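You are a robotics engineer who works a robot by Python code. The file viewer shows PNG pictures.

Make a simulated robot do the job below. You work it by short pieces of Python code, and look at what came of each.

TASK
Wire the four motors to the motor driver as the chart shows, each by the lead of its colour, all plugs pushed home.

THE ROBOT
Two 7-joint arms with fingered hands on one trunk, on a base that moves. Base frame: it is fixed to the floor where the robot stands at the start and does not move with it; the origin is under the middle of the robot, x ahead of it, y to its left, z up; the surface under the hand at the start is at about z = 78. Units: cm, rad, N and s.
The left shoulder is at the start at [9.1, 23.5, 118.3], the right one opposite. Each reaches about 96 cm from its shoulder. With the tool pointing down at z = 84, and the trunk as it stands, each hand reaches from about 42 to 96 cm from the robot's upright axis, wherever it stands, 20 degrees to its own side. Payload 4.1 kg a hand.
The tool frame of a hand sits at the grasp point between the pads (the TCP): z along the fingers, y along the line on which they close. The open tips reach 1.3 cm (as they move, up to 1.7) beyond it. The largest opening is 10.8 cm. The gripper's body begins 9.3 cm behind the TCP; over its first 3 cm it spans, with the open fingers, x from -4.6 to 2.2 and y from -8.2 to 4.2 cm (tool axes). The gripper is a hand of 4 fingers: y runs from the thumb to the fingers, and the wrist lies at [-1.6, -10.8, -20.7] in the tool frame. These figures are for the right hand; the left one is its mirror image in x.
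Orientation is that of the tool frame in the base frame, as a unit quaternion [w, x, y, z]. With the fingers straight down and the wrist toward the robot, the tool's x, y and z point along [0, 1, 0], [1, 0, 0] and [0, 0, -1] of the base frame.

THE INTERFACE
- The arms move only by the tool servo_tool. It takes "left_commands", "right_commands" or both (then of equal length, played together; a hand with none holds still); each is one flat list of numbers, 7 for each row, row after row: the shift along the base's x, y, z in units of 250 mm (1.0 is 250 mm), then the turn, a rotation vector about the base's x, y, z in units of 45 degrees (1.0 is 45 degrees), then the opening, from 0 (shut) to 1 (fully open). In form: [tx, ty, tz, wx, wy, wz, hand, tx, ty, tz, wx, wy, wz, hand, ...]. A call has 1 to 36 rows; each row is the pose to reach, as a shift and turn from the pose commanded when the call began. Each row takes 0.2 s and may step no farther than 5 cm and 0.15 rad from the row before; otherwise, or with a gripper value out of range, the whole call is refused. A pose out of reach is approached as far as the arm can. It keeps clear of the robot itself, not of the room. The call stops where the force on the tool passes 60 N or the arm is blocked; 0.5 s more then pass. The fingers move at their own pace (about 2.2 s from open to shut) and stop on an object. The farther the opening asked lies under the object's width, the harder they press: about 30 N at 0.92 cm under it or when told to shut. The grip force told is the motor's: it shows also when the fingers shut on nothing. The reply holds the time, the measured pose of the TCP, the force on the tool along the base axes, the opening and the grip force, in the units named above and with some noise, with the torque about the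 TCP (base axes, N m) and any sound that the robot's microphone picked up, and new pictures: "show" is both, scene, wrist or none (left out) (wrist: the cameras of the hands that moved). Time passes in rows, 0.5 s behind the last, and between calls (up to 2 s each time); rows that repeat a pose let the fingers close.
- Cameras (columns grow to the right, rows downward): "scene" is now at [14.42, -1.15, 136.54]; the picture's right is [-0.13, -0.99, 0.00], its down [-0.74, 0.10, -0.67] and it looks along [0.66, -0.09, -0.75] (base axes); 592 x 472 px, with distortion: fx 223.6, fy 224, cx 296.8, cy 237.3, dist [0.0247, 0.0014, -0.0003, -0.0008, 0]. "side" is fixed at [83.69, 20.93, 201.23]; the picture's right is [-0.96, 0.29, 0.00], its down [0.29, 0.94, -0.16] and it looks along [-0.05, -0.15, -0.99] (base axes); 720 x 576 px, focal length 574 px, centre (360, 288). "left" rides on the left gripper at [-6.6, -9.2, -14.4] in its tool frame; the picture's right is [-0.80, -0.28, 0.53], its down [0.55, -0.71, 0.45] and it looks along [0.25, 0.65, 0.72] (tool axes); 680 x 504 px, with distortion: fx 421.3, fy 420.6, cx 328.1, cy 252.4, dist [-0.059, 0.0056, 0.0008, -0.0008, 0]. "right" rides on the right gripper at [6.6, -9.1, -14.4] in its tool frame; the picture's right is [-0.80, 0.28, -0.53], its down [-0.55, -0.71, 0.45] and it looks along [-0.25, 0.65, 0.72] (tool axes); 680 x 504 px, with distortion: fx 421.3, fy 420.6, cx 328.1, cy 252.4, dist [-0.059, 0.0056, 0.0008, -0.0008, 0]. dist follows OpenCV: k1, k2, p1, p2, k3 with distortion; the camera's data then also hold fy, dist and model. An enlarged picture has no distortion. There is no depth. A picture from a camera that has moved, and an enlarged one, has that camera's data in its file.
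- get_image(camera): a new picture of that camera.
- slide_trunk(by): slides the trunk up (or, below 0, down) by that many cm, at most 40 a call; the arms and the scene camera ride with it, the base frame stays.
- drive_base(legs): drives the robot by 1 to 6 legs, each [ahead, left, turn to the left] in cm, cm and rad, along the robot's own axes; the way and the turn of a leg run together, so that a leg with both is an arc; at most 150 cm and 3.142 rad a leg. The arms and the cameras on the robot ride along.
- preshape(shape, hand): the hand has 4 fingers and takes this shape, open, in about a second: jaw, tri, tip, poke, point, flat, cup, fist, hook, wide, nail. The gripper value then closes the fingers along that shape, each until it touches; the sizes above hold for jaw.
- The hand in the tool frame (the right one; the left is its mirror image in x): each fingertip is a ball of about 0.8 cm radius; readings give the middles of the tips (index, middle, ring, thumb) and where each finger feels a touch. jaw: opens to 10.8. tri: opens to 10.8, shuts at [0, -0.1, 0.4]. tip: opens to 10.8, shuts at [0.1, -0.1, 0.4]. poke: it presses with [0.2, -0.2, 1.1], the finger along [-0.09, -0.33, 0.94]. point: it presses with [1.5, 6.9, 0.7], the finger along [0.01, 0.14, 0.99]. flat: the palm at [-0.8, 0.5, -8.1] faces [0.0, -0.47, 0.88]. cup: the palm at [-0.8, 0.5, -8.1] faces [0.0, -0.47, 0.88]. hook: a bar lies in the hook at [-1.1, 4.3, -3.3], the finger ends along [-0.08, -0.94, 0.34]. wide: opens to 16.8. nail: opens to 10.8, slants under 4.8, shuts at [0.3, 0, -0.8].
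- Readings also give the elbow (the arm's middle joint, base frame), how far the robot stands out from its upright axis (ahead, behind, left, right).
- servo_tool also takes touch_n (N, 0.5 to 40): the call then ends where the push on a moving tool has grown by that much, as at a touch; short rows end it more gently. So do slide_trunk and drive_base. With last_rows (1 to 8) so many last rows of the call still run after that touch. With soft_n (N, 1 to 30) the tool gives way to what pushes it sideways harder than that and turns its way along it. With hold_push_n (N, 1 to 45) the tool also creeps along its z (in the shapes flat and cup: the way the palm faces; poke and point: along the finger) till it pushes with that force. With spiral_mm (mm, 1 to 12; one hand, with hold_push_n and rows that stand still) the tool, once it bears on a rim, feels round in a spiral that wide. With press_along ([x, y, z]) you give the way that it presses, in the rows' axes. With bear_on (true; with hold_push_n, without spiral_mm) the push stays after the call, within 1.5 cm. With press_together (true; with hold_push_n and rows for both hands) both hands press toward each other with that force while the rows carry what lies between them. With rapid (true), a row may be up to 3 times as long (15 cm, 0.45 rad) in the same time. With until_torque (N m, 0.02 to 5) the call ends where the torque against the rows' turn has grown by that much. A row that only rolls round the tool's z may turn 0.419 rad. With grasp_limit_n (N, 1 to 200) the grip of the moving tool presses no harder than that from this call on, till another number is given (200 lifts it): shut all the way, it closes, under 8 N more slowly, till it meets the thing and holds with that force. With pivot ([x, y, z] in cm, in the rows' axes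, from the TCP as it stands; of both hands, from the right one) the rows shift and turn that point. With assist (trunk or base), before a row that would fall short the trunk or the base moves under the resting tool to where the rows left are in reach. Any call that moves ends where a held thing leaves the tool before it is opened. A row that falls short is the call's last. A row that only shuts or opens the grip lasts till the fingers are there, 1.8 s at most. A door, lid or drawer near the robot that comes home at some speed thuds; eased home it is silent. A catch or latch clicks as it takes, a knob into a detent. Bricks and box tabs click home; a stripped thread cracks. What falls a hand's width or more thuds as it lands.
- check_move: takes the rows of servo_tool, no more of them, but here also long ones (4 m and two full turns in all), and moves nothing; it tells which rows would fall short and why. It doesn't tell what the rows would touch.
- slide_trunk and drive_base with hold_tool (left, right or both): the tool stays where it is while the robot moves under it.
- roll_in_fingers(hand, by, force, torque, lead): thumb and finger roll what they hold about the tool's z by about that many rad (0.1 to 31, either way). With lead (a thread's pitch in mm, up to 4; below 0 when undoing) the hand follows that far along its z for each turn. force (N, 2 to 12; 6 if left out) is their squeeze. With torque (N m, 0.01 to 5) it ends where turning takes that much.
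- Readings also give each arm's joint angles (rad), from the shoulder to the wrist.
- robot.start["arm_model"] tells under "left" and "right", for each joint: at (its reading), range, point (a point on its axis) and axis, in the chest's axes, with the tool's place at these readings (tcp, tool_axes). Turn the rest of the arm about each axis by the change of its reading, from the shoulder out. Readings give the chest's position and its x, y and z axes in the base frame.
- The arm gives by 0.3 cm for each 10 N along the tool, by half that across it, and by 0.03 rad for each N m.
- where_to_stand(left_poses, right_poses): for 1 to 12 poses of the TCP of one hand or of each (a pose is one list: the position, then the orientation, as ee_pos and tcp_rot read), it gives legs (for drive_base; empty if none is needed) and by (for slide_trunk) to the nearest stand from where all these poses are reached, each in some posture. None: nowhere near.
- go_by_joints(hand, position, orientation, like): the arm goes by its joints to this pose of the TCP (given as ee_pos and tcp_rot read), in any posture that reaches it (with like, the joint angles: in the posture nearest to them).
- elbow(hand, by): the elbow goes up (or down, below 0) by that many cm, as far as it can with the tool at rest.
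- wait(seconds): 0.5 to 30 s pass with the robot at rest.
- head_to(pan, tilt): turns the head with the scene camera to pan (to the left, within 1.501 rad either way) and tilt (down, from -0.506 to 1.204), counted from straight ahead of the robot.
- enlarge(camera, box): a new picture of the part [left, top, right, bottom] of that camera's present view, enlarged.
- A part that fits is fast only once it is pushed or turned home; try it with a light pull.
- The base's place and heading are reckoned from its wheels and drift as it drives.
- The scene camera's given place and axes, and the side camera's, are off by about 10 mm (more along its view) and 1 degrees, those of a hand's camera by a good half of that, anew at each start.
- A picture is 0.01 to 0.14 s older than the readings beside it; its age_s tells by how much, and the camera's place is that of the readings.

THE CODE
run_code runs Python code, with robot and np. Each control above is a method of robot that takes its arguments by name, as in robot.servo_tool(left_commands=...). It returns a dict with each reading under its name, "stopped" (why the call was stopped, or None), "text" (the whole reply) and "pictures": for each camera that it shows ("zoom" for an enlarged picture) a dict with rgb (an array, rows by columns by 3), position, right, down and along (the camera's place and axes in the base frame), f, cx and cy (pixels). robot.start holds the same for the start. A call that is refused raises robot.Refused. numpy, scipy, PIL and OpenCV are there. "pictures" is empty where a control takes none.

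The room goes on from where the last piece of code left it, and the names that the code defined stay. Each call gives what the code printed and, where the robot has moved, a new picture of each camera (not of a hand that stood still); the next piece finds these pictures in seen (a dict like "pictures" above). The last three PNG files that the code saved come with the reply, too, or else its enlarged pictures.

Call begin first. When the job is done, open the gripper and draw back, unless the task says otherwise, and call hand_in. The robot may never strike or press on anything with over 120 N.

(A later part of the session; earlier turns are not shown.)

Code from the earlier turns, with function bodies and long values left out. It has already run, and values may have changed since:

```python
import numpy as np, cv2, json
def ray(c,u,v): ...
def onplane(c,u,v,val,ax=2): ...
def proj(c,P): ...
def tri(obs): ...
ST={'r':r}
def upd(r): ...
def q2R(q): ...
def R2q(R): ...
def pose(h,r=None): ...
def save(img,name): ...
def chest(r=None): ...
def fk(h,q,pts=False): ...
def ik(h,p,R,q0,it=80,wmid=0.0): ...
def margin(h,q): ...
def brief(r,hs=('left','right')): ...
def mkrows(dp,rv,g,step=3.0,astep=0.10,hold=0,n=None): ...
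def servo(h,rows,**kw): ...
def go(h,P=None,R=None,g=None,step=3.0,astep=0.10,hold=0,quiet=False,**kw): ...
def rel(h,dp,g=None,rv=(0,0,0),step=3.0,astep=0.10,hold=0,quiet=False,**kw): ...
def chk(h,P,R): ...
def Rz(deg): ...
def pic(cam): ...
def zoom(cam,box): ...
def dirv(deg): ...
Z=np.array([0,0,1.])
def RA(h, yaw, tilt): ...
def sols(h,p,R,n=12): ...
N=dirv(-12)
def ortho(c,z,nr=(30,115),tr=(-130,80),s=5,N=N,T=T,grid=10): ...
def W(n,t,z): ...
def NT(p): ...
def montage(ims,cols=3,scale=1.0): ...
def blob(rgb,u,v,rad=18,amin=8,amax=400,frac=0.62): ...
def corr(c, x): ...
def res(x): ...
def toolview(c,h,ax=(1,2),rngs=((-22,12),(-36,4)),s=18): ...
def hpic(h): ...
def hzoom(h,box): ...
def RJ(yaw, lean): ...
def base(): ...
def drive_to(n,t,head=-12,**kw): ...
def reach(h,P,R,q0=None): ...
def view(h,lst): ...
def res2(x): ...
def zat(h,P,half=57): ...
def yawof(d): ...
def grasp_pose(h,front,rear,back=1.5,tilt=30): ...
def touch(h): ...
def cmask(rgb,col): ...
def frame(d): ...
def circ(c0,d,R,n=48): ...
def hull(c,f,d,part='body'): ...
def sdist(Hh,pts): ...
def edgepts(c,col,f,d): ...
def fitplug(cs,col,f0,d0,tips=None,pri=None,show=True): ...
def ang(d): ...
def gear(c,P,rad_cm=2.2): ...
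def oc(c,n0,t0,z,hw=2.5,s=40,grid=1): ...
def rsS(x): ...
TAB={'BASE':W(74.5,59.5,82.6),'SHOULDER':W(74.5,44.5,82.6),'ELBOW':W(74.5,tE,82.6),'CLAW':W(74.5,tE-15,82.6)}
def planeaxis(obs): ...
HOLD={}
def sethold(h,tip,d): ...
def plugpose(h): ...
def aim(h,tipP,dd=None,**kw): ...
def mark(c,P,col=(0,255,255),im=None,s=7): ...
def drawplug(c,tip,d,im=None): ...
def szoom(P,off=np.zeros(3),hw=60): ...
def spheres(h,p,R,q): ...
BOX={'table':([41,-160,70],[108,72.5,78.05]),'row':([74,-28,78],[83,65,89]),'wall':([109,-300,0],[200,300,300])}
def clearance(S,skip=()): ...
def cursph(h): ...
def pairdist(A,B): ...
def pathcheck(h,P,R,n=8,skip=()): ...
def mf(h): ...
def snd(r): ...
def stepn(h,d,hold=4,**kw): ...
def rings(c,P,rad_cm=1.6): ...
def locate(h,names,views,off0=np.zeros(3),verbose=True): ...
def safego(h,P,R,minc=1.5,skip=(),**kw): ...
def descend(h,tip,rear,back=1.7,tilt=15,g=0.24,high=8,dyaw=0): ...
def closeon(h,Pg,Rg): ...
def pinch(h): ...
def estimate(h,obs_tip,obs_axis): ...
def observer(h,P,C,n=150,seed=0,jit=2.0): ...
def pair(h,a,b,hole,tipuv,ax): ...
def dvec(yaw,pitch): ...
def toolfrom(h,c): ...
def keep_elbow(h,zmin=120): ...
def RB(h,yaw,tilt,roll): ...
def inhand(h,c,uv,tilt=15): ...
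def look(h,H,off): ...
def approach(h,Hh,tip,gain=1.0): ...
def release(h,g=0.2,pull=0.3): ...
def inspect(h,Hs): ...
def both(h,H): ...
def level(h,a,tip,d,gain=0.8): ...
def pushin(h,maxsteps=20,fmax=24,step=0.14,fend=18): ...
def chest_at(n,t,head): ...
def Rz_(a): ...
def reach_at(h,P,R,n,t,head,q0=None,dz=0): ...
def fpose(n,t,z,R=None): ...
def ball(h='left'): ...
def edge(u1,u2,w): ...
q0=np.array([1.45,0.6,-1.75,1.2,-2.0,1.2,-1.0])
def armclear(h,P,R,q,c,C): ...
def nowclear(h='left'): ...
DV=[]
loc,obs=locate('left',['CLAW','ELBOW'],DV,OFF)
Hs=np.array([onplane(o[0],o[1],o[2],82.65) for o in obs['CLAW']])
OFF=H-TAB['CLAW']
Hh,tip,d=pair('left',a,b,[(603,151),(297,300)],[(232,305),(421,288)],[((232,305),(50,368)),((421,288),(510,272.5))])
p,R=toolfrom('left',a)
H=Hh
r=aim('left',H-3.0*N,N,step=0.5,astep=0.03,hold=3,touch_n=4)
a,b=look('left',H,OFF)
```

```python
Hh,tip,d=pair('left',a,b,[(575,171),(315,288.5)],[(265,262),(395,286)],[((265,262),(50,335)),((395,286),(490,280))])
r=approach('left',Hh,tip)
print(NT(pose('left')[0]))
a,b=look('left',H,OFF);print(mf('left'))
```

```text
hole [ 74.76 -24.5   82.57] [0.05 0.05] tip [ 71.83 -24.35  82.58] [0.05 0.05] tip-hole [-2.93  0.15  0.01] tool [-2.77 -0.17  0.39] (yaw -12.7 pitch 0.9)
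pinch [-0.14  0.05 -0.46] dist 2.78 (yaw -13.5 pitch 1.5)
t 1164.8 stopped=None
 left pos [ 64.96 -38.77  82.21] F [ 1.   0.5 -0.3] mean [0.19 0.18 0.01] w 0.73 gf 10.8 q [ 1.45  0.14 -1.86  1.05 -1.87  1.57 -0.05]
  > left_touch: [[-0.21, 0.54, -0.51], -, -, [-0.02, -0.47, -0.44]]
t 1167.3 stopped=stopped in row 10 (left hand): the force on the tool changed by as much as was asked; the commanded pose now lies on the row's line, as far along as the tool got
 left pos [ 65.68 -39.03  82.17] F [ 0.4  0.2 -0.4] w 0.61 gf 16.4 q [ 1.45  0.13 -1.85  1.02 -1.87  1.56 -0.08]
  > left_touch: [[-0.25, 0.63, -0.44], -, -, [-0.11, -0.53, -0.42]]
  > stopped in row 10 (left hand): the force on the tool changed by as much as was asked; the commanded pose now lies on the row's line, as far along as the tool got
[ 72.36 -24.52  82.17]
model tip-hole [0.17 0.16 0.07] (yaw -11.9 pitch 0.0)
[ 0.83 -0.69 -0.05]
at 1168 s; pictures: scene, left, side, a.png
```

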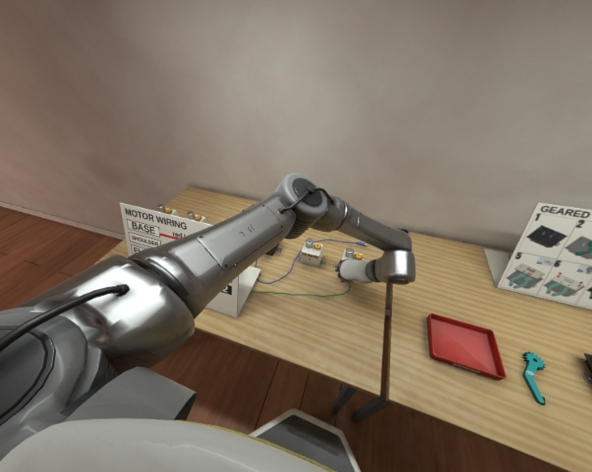

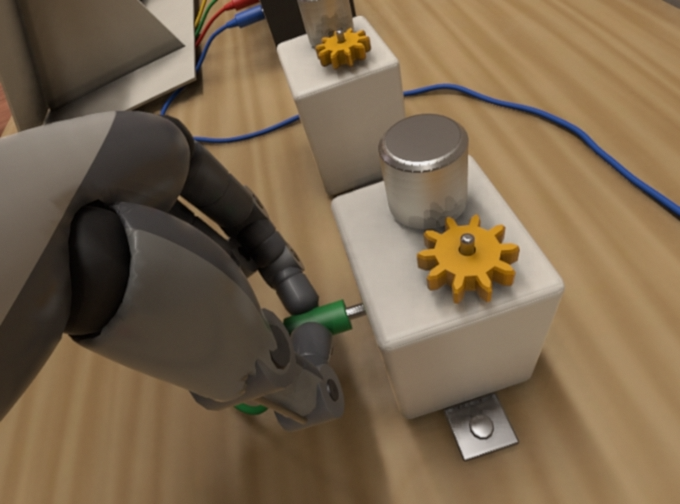

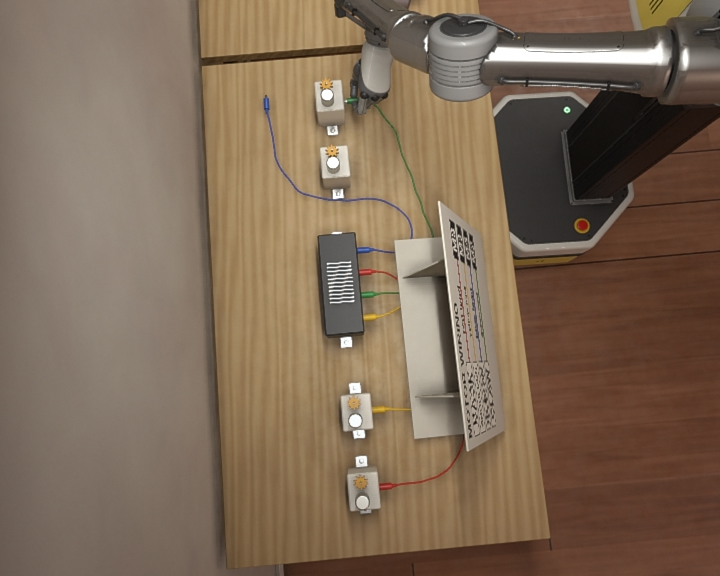

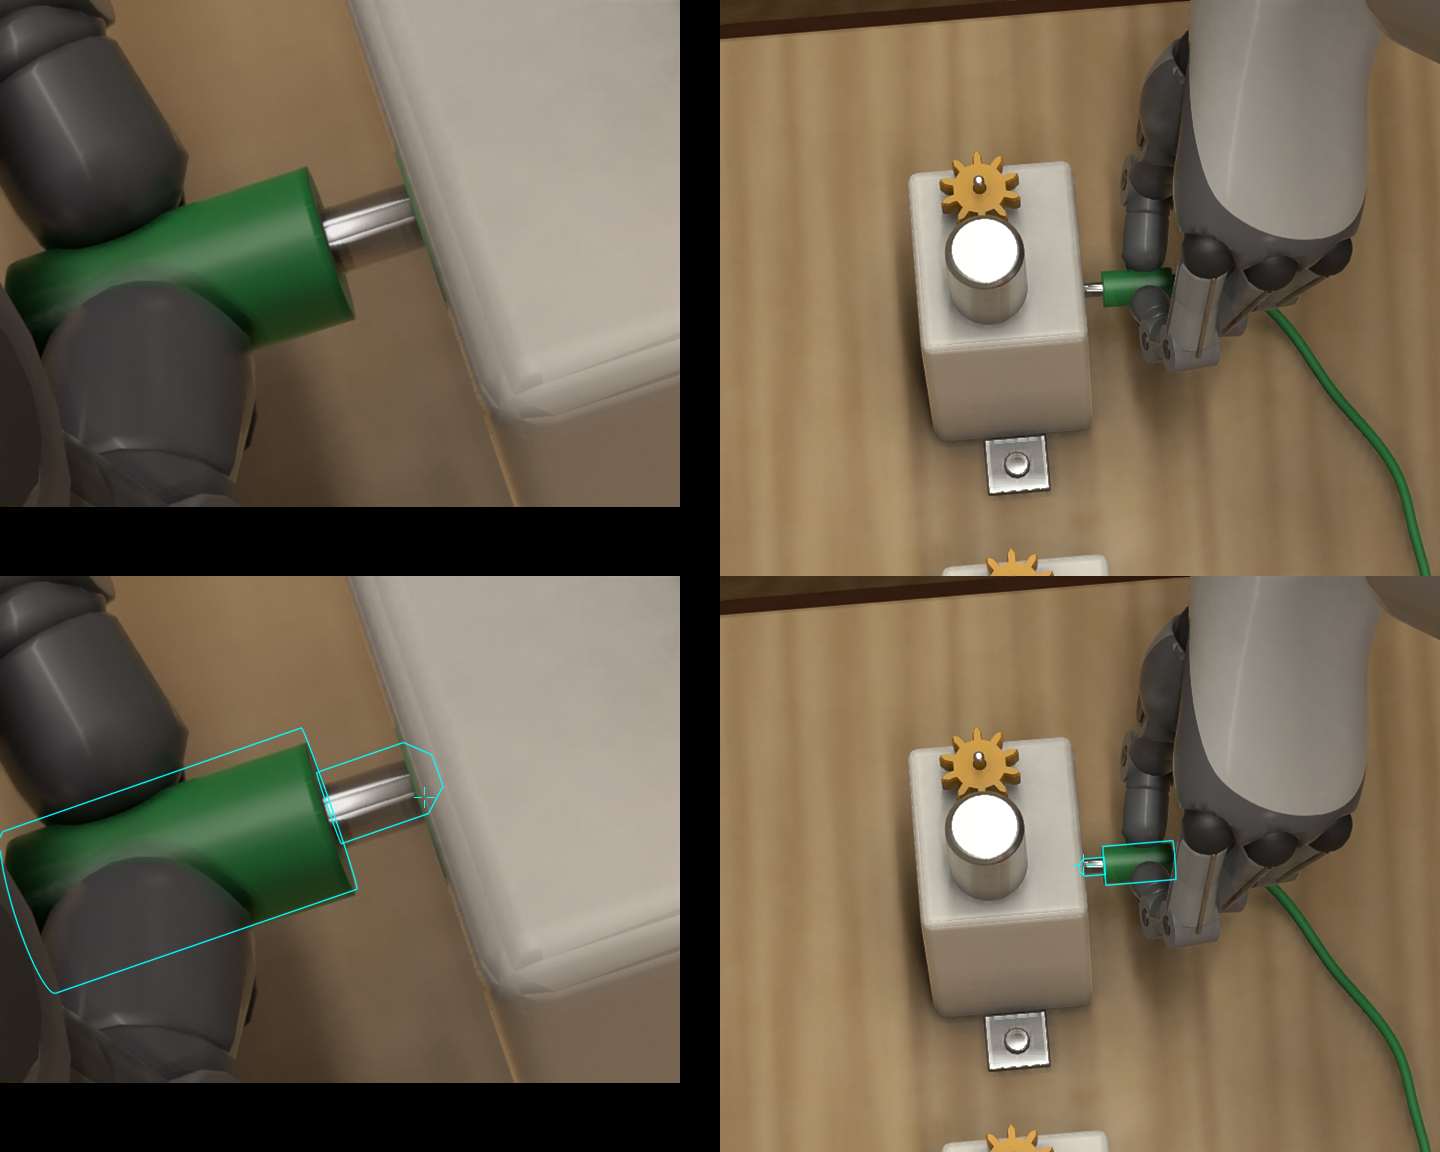

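```python
ok=pushin('left')
a,b=look('left',H,OFF)
```

```text
[ 72.41 -24.54  82.09] F [-2.57 -0.94 -0.12] w 0.51 gf 24.0 left_touch: [[-0.1, 0.71, -0.36], -, -, [-0.14, -0.52, -0.36]] []
[ 72.48 -24.66  82.07] F [-3.77 -2.22 -0.09] w 0.56 gf 25.2 left_touch: [[-0.05, 0.6, -0.39], -, -, [-0.18, -0.69, -0.27]] []
[ 72.53 -24.62  82.14] F [-4.87 -1.99  0.58] w 0.52 gf 24.8 left_touch: [[-0.06, 0.61, -0.4], -, -, [-0.1, -0.49, -0.23]] []
[ 72.59 -24.7   82.16] F [-6.96 -0.57  0.26] w 0.57 gf 24.7 left_touch: [[-0.07, 0.52, -0.45], -, -, [-0.1, -0.56, -0.34]] []
[ 72.8  -24.69  82.14] F [-8.36  0.19  0.29] w 0.57 gf 24.8 left_touch: [[-0.12, 0.57, -0.49], -, -, [0.01, -0.46, -0.26]] []
[ 72.99 -24.63  82.19] F [-8.38 -0.29  0.14] w 0.58 gf 24.9 left_touch: [[-0.17, 0.64, -0.31], -, -, [-0.09, -0.49, -0.28]] []
[ 73.03 -24.64  82.15] F [-8.01 -0.1  -0.01] w 0.58 gf 24.8 left_touch: [[-0.1, 0.64, -0.39], -, -, [-0.03, -0.59, -0.29]] []
[ 73.25 -24.66  82.15] F [-8.5   0.56  0.06] w 0.54 gf 24.9 left_touch: [[-0.05, 0.62, -0.35], -, -, [-0.01, -0.49, -0.32]] ['heard: snap']
[ 73.26 -24.67  82.15] F [-11.98   1.23   0.28] w 0.6 gf 25.4 left_touch: [[-0.09, 0.62, -0.52], -, -, [-0.02, -0.48, -0.29]] []
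[ 73.3  -24.65  82.14] F [-14.19   1.37   0.41] w 0.58 gf 25.3 left_touch: [[-0.02, 0.64, -0.39], -, -, [-0.12, -0.51, -0.39]] []
[ 73.28 -24.52  82.19] F [-16.84   0.86   0.48] w 0.58 gf 24.9 left_touch: [[-0.13, 0.66, -0.43], -, -, [-0.12, -0.51, -0.38]] []
[ 73.32 -24.51  82.21] F [-18.9    0.32   1.33] w 0.49 gf 25.1 left_touch: [[0.01, 0.7, -0.4], -, -, [-0.16, -0.46, -0.38]] []
[ 73.33 -24.51  82.21] F [-18.98   0.49   0.93] w 0.5 gf 24.8 left_touch: [[-0.03, 0.75, -0.4], -, -, [-0.26, -0.5, -0.39]] []
snapped True travel 0.98
model tip-hole [ 1.17 -0.04  0.14] (yaw -12.0 pitch -0.4)
at 1185 s; pictures: scene, left, side, a.png
```

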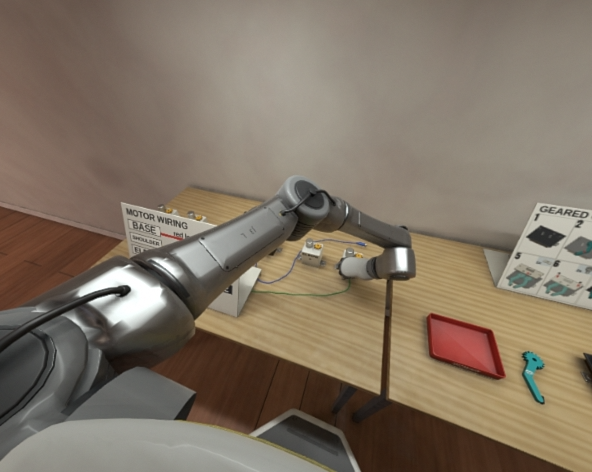

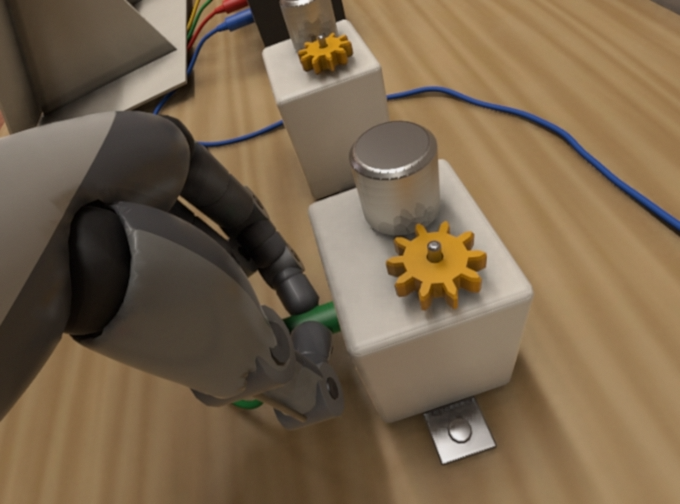

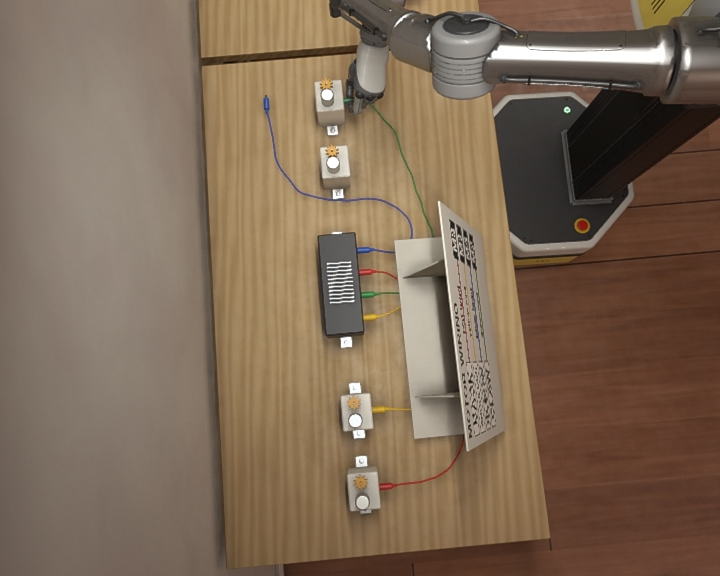

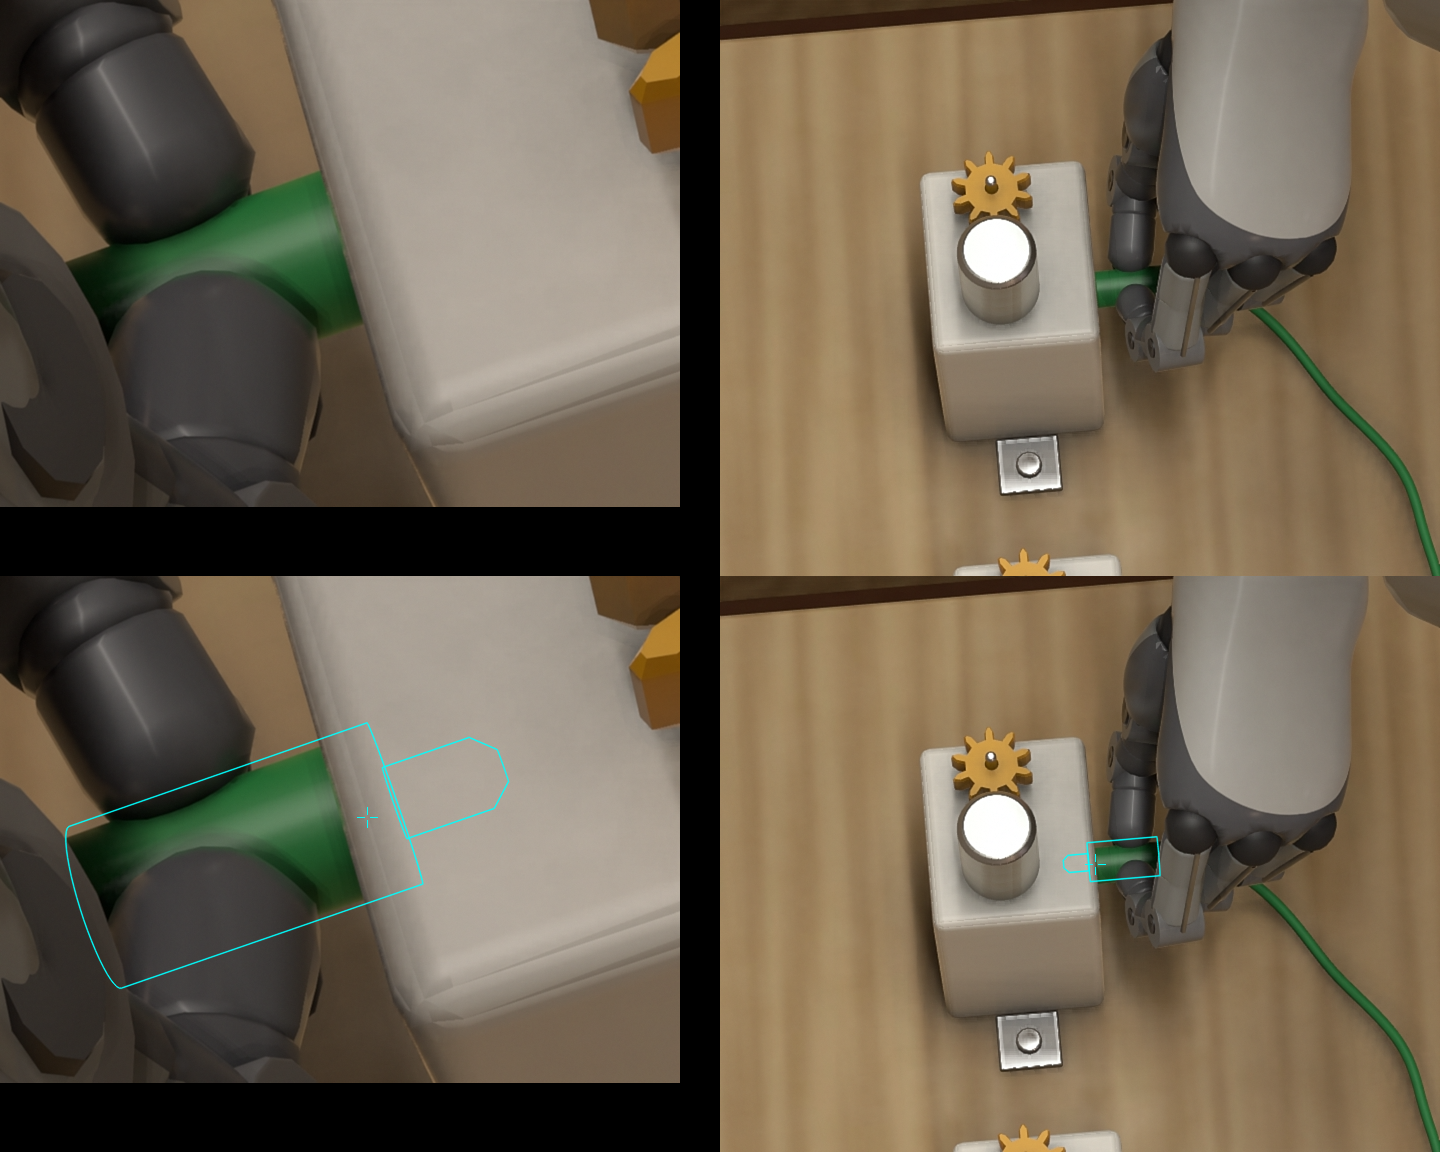

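```python
release('left',g=0.2)
inspect('left',[H]);nowclear()
```

```text
[ 73.33 -24.51  82.21] F [-15.71   0.83   0.67] w 0.48 gf 24.7 left_touch: [[-0.01, 0.67, -0.4], -, -, [-0.23, -0.45, -0.35]] []
[ 73.32 -24.5   82.22] F [-9.77 -0.42  0.64] w 0.46 gf 25.2 left_touch: [[-0.04, 0.63, -0.32], -, -, [-0.21, -0.5, -0.21]] []
[ 73.31 -24.49  82.23] F [-5.3  -0.54  0.19] w 0.45 gf 24.8 left_touch: [[0.02, 0.58, -0.4], -, -, [-0.21, -0.51, -0.3]] []
[ 73.31 -24.47  82.24] F [-3.92 -2.09 -0.18] w 0.45 gf 24.6 left_touch: [[0.0, 0.57, -0.44], -, -, [-0.2, -0.48, -0.31]] []
[ 73.3  -24.48  82.24] F [-2.82 -1.19 -0.29] w 0.45 gf 24.8 left_touch: [[0.02, 0.65, -0.37], -, -, [-0.18, -0.51, -0.31]] []
[ 73.24 -24.56  82.24] F [-1.09  0.06 -0.61] w 0.41 gf 11.5 left_touch: [[-0.08, 0.56, -0.29], -, -, [-0.1, -0.5, -0.35]] []
[ 73.26 -24.56  82.24] F [ 1.04 -1.04 -0.16] w 0.48 gf 21.7 left_touch: [[0.05, 0.65, -0.46], -, -, [-0.13, -0.55, -0.27]] []
[]
chart clearance 19.4 elbow [ 57.78  -8.02 127.92] [1.59, 0.237, -1.798, 1.203, -1.792, 1.658, -0.054]
at 1200 s; pictures: scene, left, side, a.png
```

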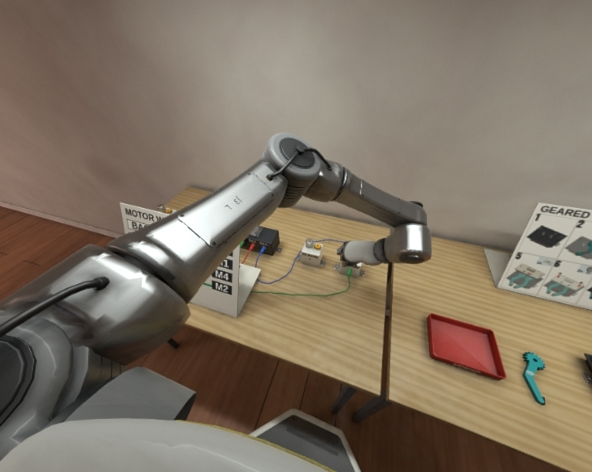

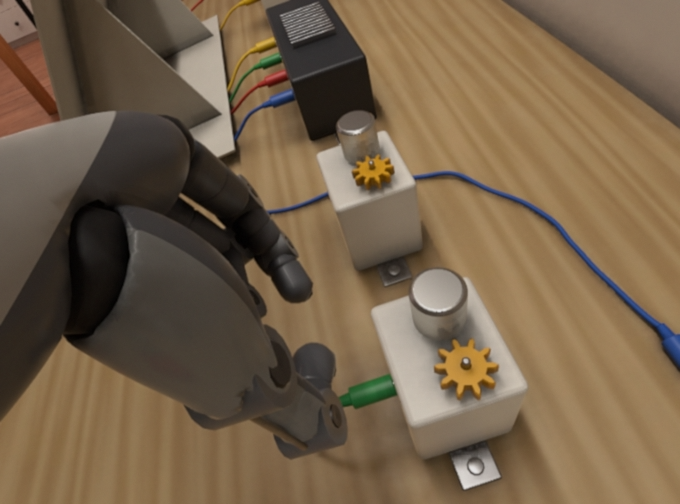

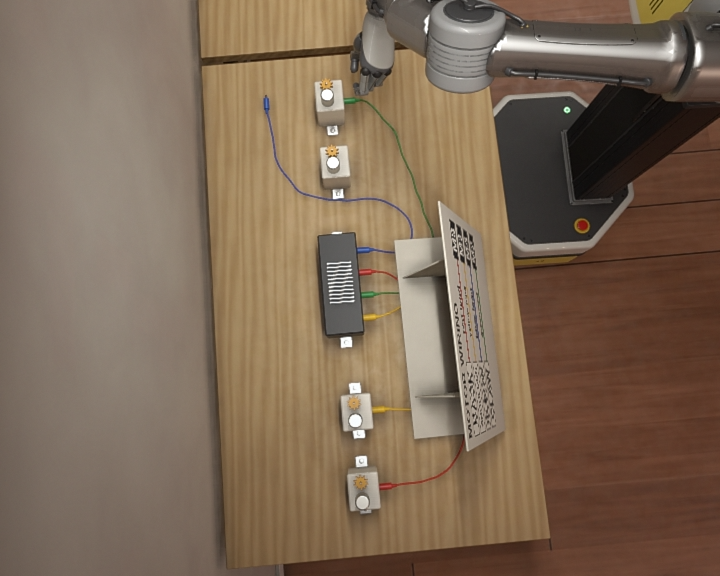

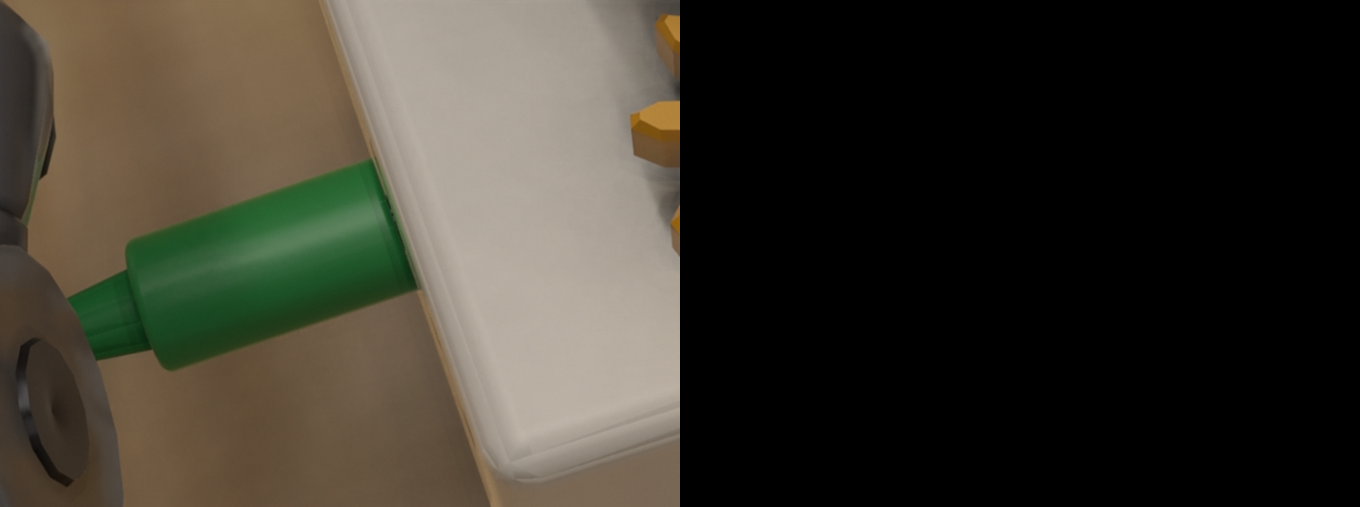

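```python
r=safego('left',W(70,-25,104),None,step=2,quiet=True)
Pp=W(92.2,-27.6,78.7);Rb=RA('left',-102,15)
for st in [(10,-24,-14),(11,-28,-30),(11,-35,-30),(11,-24,-35)]:
    print(st,reach_at('left',Pp,Rb,*st,q0=q0))
print(clearance(spheres('left',Pp-0.5*Z,Rb,np.array(ST['r']['left_joint angles']))))
```

```text
(10, -24, -14) e 0.000 q [ 1.17  0.09 -1.4   0.15 -1.52  0.44 -2.8 ] m 0.11 elbow [ 53.72  -8.78 112.21]
(11, -28, -30) e 0.000 q [ 1.14  0.76 -1.63  0.96 -2.07  0.43 -1.84] m 0.79 elbow [ 63.18  -1.74 118.67]
(11, -35, -30) e 0.000 q [ 1.09  0.89 -1.62  1.01 -1.99  0.36 -1.97] m 0.87 elbow [ 61.95  -3.64 119.17]
(11, -24, -35) e 0.000 q [ 1.12  0.81 -1.59  1.02 -2.19  0.49 -1.7 ] m 0.68 elbow [ 65.01  -0.2  118.8 ]
{'table': np.float64(-0.7670370868554612), 'row': np.float64(-0.31615841453309557), 'wall': np.float64(9.299999999999983), 'chart9': np.float64(29.55170283970515), 'charttop': np.float64(26.47864714402889), 'chart': np.float64(26.886324290910856)}
at 1202 s; pictures: scene, left, side
```

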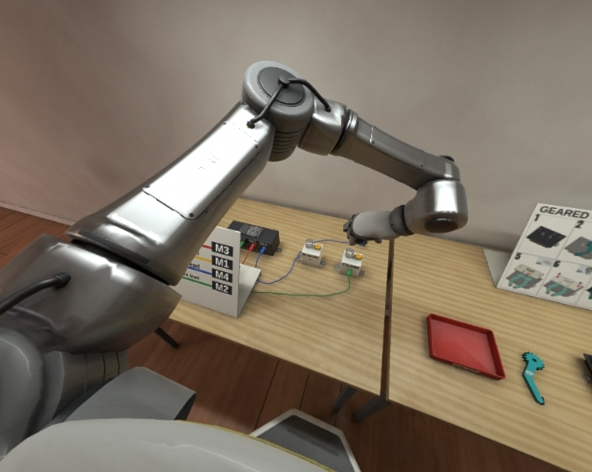

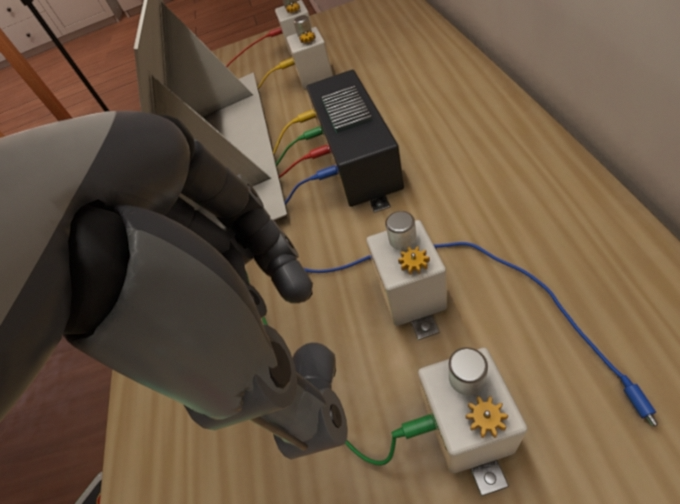

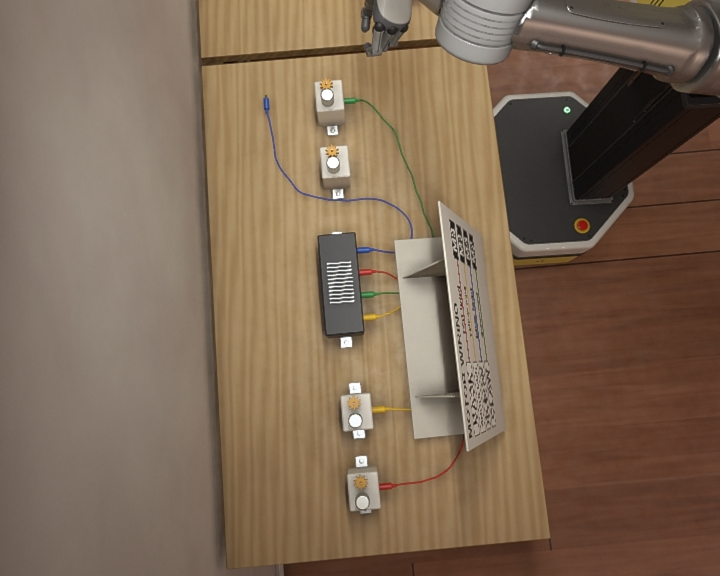

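```python
BOX['row3']=([74.5,-28.3,78],[81.1,-5.8,86.4]);BOX['row4']=([76.4,-28,78],[79.8,-6.5,89.3])
print(clearance(spheres('left',Pp-0.5*Z,Rb,np.array(ST['r']['left_joint angles']))))
r=drive_to(10,-26,-33,hold_tool='left')
r=safego('left',W(86,-26,102),RA('left',-70,15),step=2,quiet=True);nowclear()
r=safego('left',W(92,-27,94),Rb,step=2,quiet=True,g=0.24);nowclear()
r=safego('left',Pp+7.5*Z-0.5*dirv(-102),Rb,step=1.2,hold=3,touch_n=5);nowclear()
a=zat('left',Pp,80);save(a['rgb'],'a.png')
```

```text
{'table': np.float64(-0.7670370868554612), 'row': np.float64(1.2971935617718353), 'wall': np.float64(9.299999999999983), 'chart9': np.float64(29.55170283970515), 'charttop': np.float64(26.47864714402889), 'chart': np.float64(26.886324290910856)}
base [  9.98 -26.14   0.  ] -32.94507322002233 None
chart clearance 25.3 elbow [ 62.99   0.69 139.63] [1.71, 1.016, -1.895, 1.609, -2.032, 1.107, -0.977]
chart clearance 19.3 elbow [ 64.01   1.48 133.26] [1.518, 0.986, -1.923, 1.283, -1.892, 0.506, -1.712]
t 1215.9 stopped=None
 left pos [ 84.38 -45.95  86.  ] F [-0.6 -0.2 -0.2] mean [ 0.41 -0.1   0.18] w 2.73 gf 0.0 q [ 1.39  0.87 -1.92  1.15 -2.    0.43 -1.61]
  err 0.38 cm 0.005 rad
chart clearance 16.1 elbow [ 64.94  -1.48 128.  ] [1.391, 0.867, -1.923, 1.147, -2.004, 0.428, -1.611]
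at 1216 s; pictures: scene, right, left, side, a.png
```

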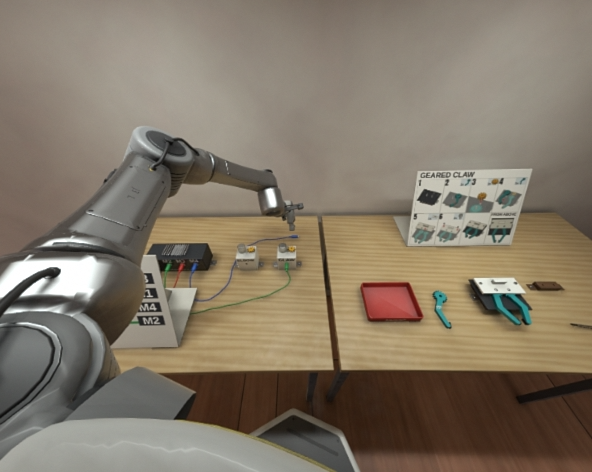

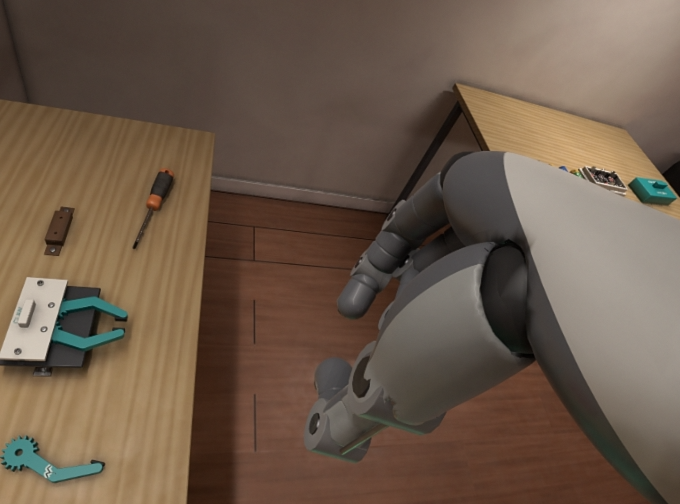

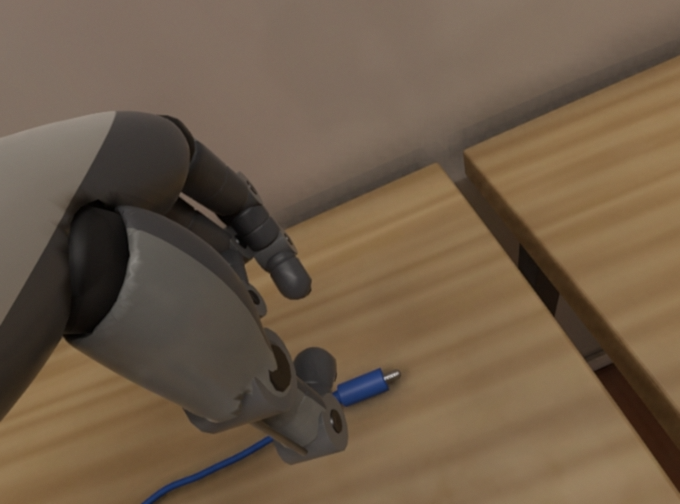

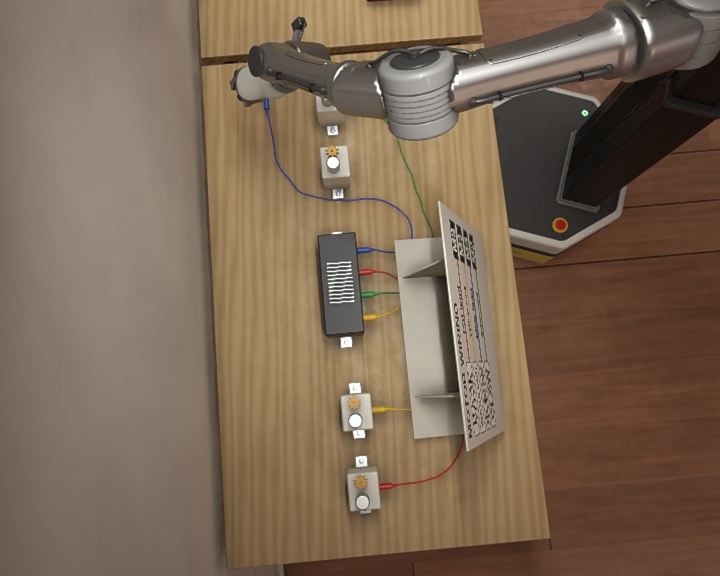

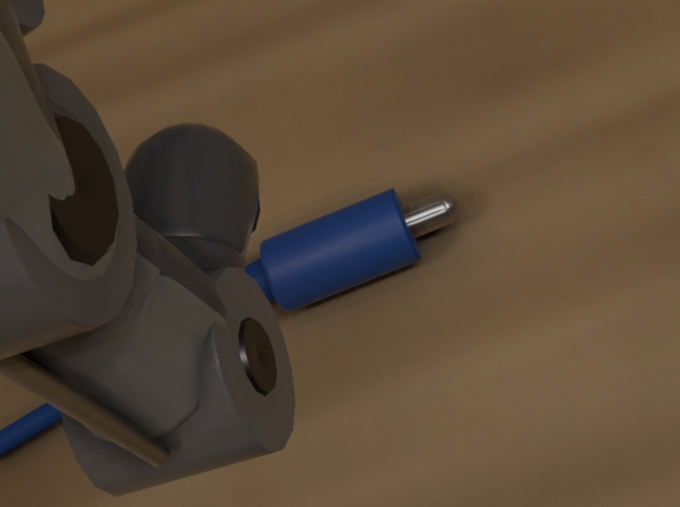

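```python
tip=onplane(a,457,208,78.7);rear=onplane(a,272,276,78.7)
print(NT(tip),NT(rear),np.linalg.norm(tip-rear),yawof(tip-rear))
G_=descend('left',tip,rear,high=5);nowclear()
upd(robot.wait(seconds=0.5))
d=(tip-rear)/np.linalg.norm(tip-rear)
b=zat('left',tip-1.5*d,60);zz=zoom('scene',[220,170,340,290]);save(montage([b['rgb'],drawplug(b,tip,d),zz['rgb']],3),'a.png')
print(clearance(cursph('left')))
```

```text
[ 92.02 -29.82  78.7 ] [ 92.21 -26.32  78.7 ] 3.505205742582627 -105.12558430741737
chart clearance 13.0 elbow [ 64.7   -2.77 123.44] [1.288, 0.792, -1.934, 0.988, -1.906, 0.293, -1.772]
{'table': np.float64(1.4019352321498304), 'row': np.float64(2.87075866329078), 'wall': np.float64(9.13011057340627), 'chart9': np.float64(29.374559647570152), 'charttop': np.float64(13.002374308062848), 'chart': np.float64(14.526683452708902)}
at 1220 s; pictures: scene, left, side
```

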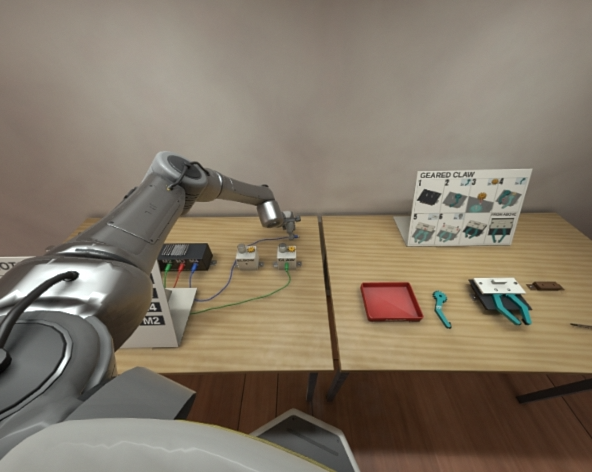

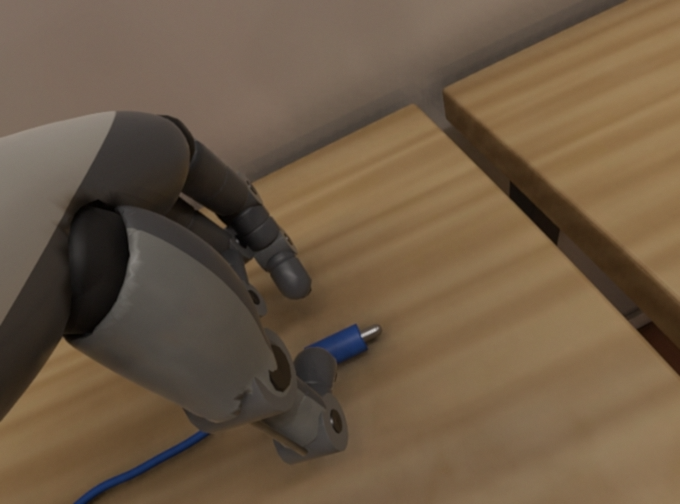

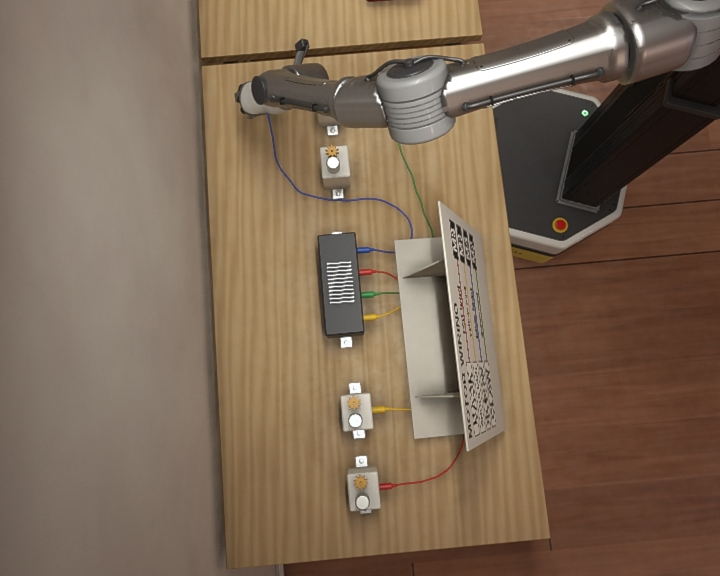

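```python
save(montage([b['rgb'],drawplug(b,tip,d)],2),'a.png');save(zz['rgb'],'b.png')
```

```text
at 1220 s; pictures: a.png, b.png
```

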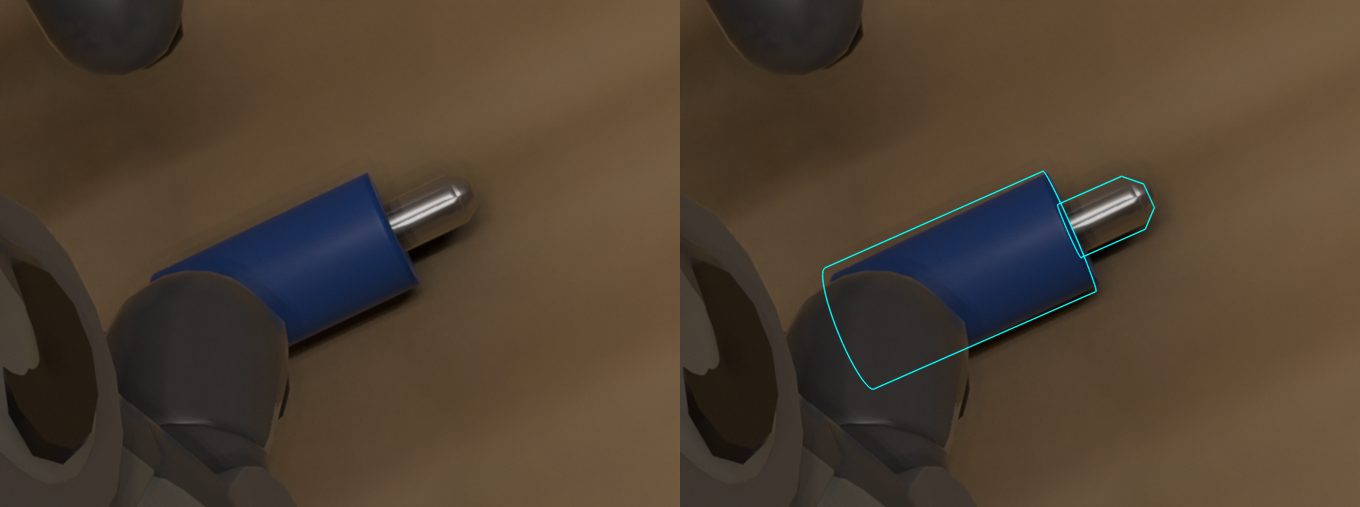

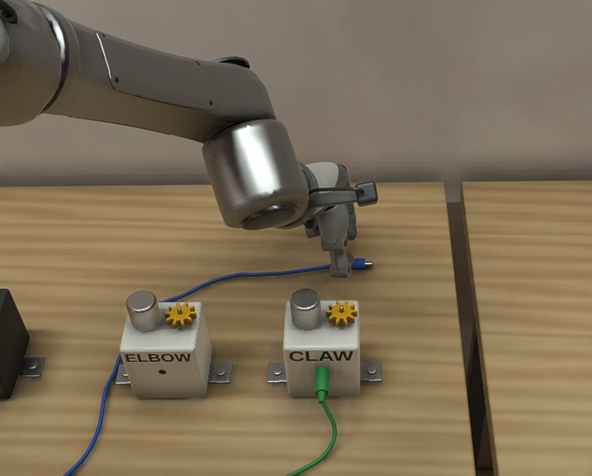

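```python
ok=closeon('left',*G_)
if ok:
    r=rel('left',[0,0,0],g=0.0,hold=6,grasp_limit_n=25)
    bG=zat('left',pose('left')[0]+0.8*d,55);save(bG['rgb'],'a.png')
nowclear()
```

```text
t 1223.4 stopped=stopped in row 10 (left hand): the force on the tool changed by as much as was asked; the commanded pose now lies on the row's line, as far along as the tool got
 left pos [ 84.49 -45.67  78.05] F [0.3 0.  3.1] w 2.50 gf 0.1 q [ 1.25  0.75 -1.93  0.93 -1.91  0.27 -1.77]
  > left_touch: [[0.39, 1.54, 0.02], -, -, [0.6, -1.6, 0.08]]
  > stopped in row 10 (left hand): the force on the tool changed by as much as was asked; the commanded pose now lies on the row's line, as far along as the tool got
  err 0.47 cm 0.007 rad
[-0.02  0.16 -0.06] ['left_fingertips: [[-0.06, 2.04, -0.74], [0.8, -0.39, -5.16], [2.65, -0.71, -6.0], [-0.04, -2.09, -0.95]]', 'left_touch: [[0.39, 1.54, 0.02], -, -, [0.6, -1.6, 0.08]]']
t 1227.1 stopped=None
 left pos [ 84.41 -45.72  78.03] F [-0.5  0.1  3. ] mean [-0.03 -0.03  2.68] w 0.80 gf 4.9 q [ 1.25  0.75 -1.93  0.93 -1.89  0.27 -1.8 ]
  > left_touch: [[-0.09, 0.76, -0.55], -, -, [-0.13, -0.45, -0.67]]
t 1228.3 stopped=None
 left pos [ 84.47 -45.93  80.36] F [-0.5 -0.3 -0.4] mean [0.1  0.03 0.08] w 0.67 gf 2.5 q [ 1.29  0.79 -1.93  0.99 -1.92  0.3  -1.77]
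  > left_touch: [[-0.2, 0.83, -0.55], -, -, [-0.18, -0.48, -0.72]]
t 1230.2 stopped=None
 left pos [ 84.45 -45.92  80.35] F [0.  0.2 0.3] mean [0.21 0.3  0.11] w 0.70 gf 11.2 q [ 1.29  0.79 -1.93  0.99 -1.92  0.3  -1.77]
  > left_touch: [[-0.25, 0.73, -0.73], -, -, [-0.09, -0.48, -0.69]]
chart clearance 12.9 elbow [ 64.69  -2.79 123.37] [1.286, 0.791, -1.929, 0.993, -1.915, 0.298, -1.768]
at 1230 s; pictures: scene, left, side, a.png
```

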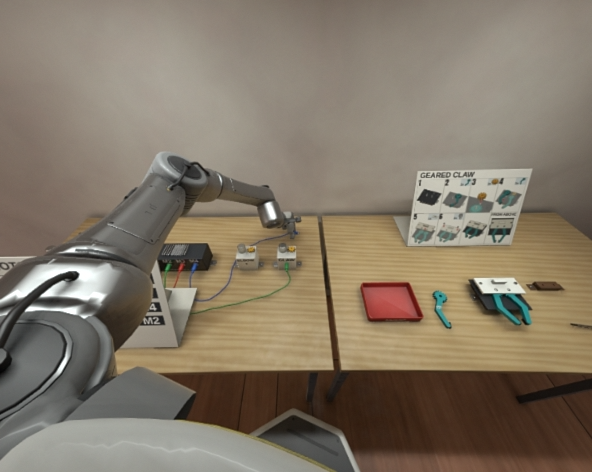

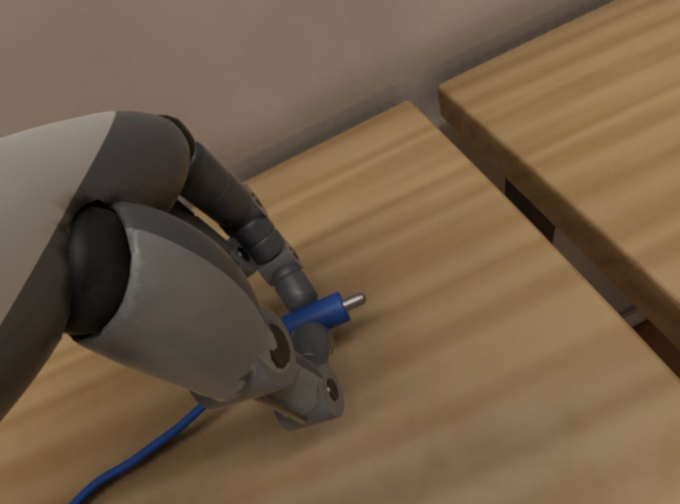

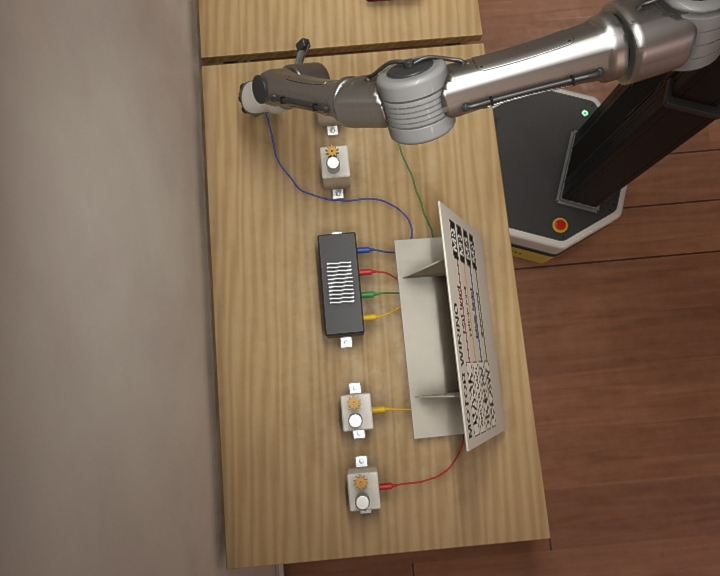

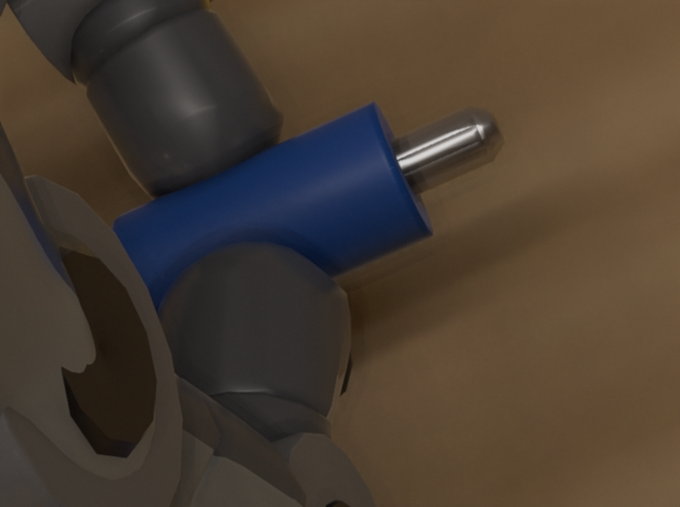

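```python
HOLD['left']=inhand('left',bG,(501,127))
BOX['chart88']=BOX['charttop'];BOX['chart87']=BOX['chart9']
r=safego('left',W(92,-23,90),None,step=1.2,quiet=True,touch_n=4,minc=0.5)
r=safego('left',W(90,-6,103),RA('left',-55,15),step=1.2,astep=0.05,quiet=True,touch_n=3);nowclear()
i1=zoom('scene',[150,170,350,330])['rgb']
r=safego('left',W(76,-3,106),RA('left',-25,15),step=1.2,astep=0.05,quiet=True,touch_n=3);nowclear()
i2=zoom('scene',[150,170,350,330])['rgb']
r=safego('left',W(63,-7,102),RA('left',-12,15),step=1.2,astep=0.05,hold=3,touch_n=3);nowclear()
i3=zoom('scene',[150,170,350,330])['rgb'];save(montage([i1,i2,i3],3,0.9),'a.png')
```

```text
tip in tool [-2.71 -0.1  -0.03] pinch [-0.17  0.12 -0.71] dist 2.64 d [-0.96 -0.09  0.26]
chart clearance 19.5 elbow [ 57.99  12.78 139.69] [1.641, 1.346, -1.913, 1.581, -2.025, 1.07, -1.077]
chart clearance 11.2 elbow [ 55.44  15.16 141.84] [1.731, 1.44, -1.916, 1.955, -1.936, 1.559, -0.475]
t 1257.0 stopped=None
 left pos [ 60.02 -19.97 102.09] F [-0.1 -0.4 -0.6] mean [-0.21  0.08 -0.52] w 0.66 gf 10.9 q [ 1.66  1.26 -1.92  2.23 -1.79  1.7   0.15]
  > left_touch: [[-0.23, 0.7, -0.58], -, -, [-0.18, -0.5, -0.69]]
  err 0.17 cm 0.008 rad
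chart clearance 8.1 elbow [ 59.72   9.73 139.7 ] [1.658, 1.26, -1.92, 2.227, -1.794, 1.702, 0.155]
at 1257 s; pictures: scene, left, side, a.png
```

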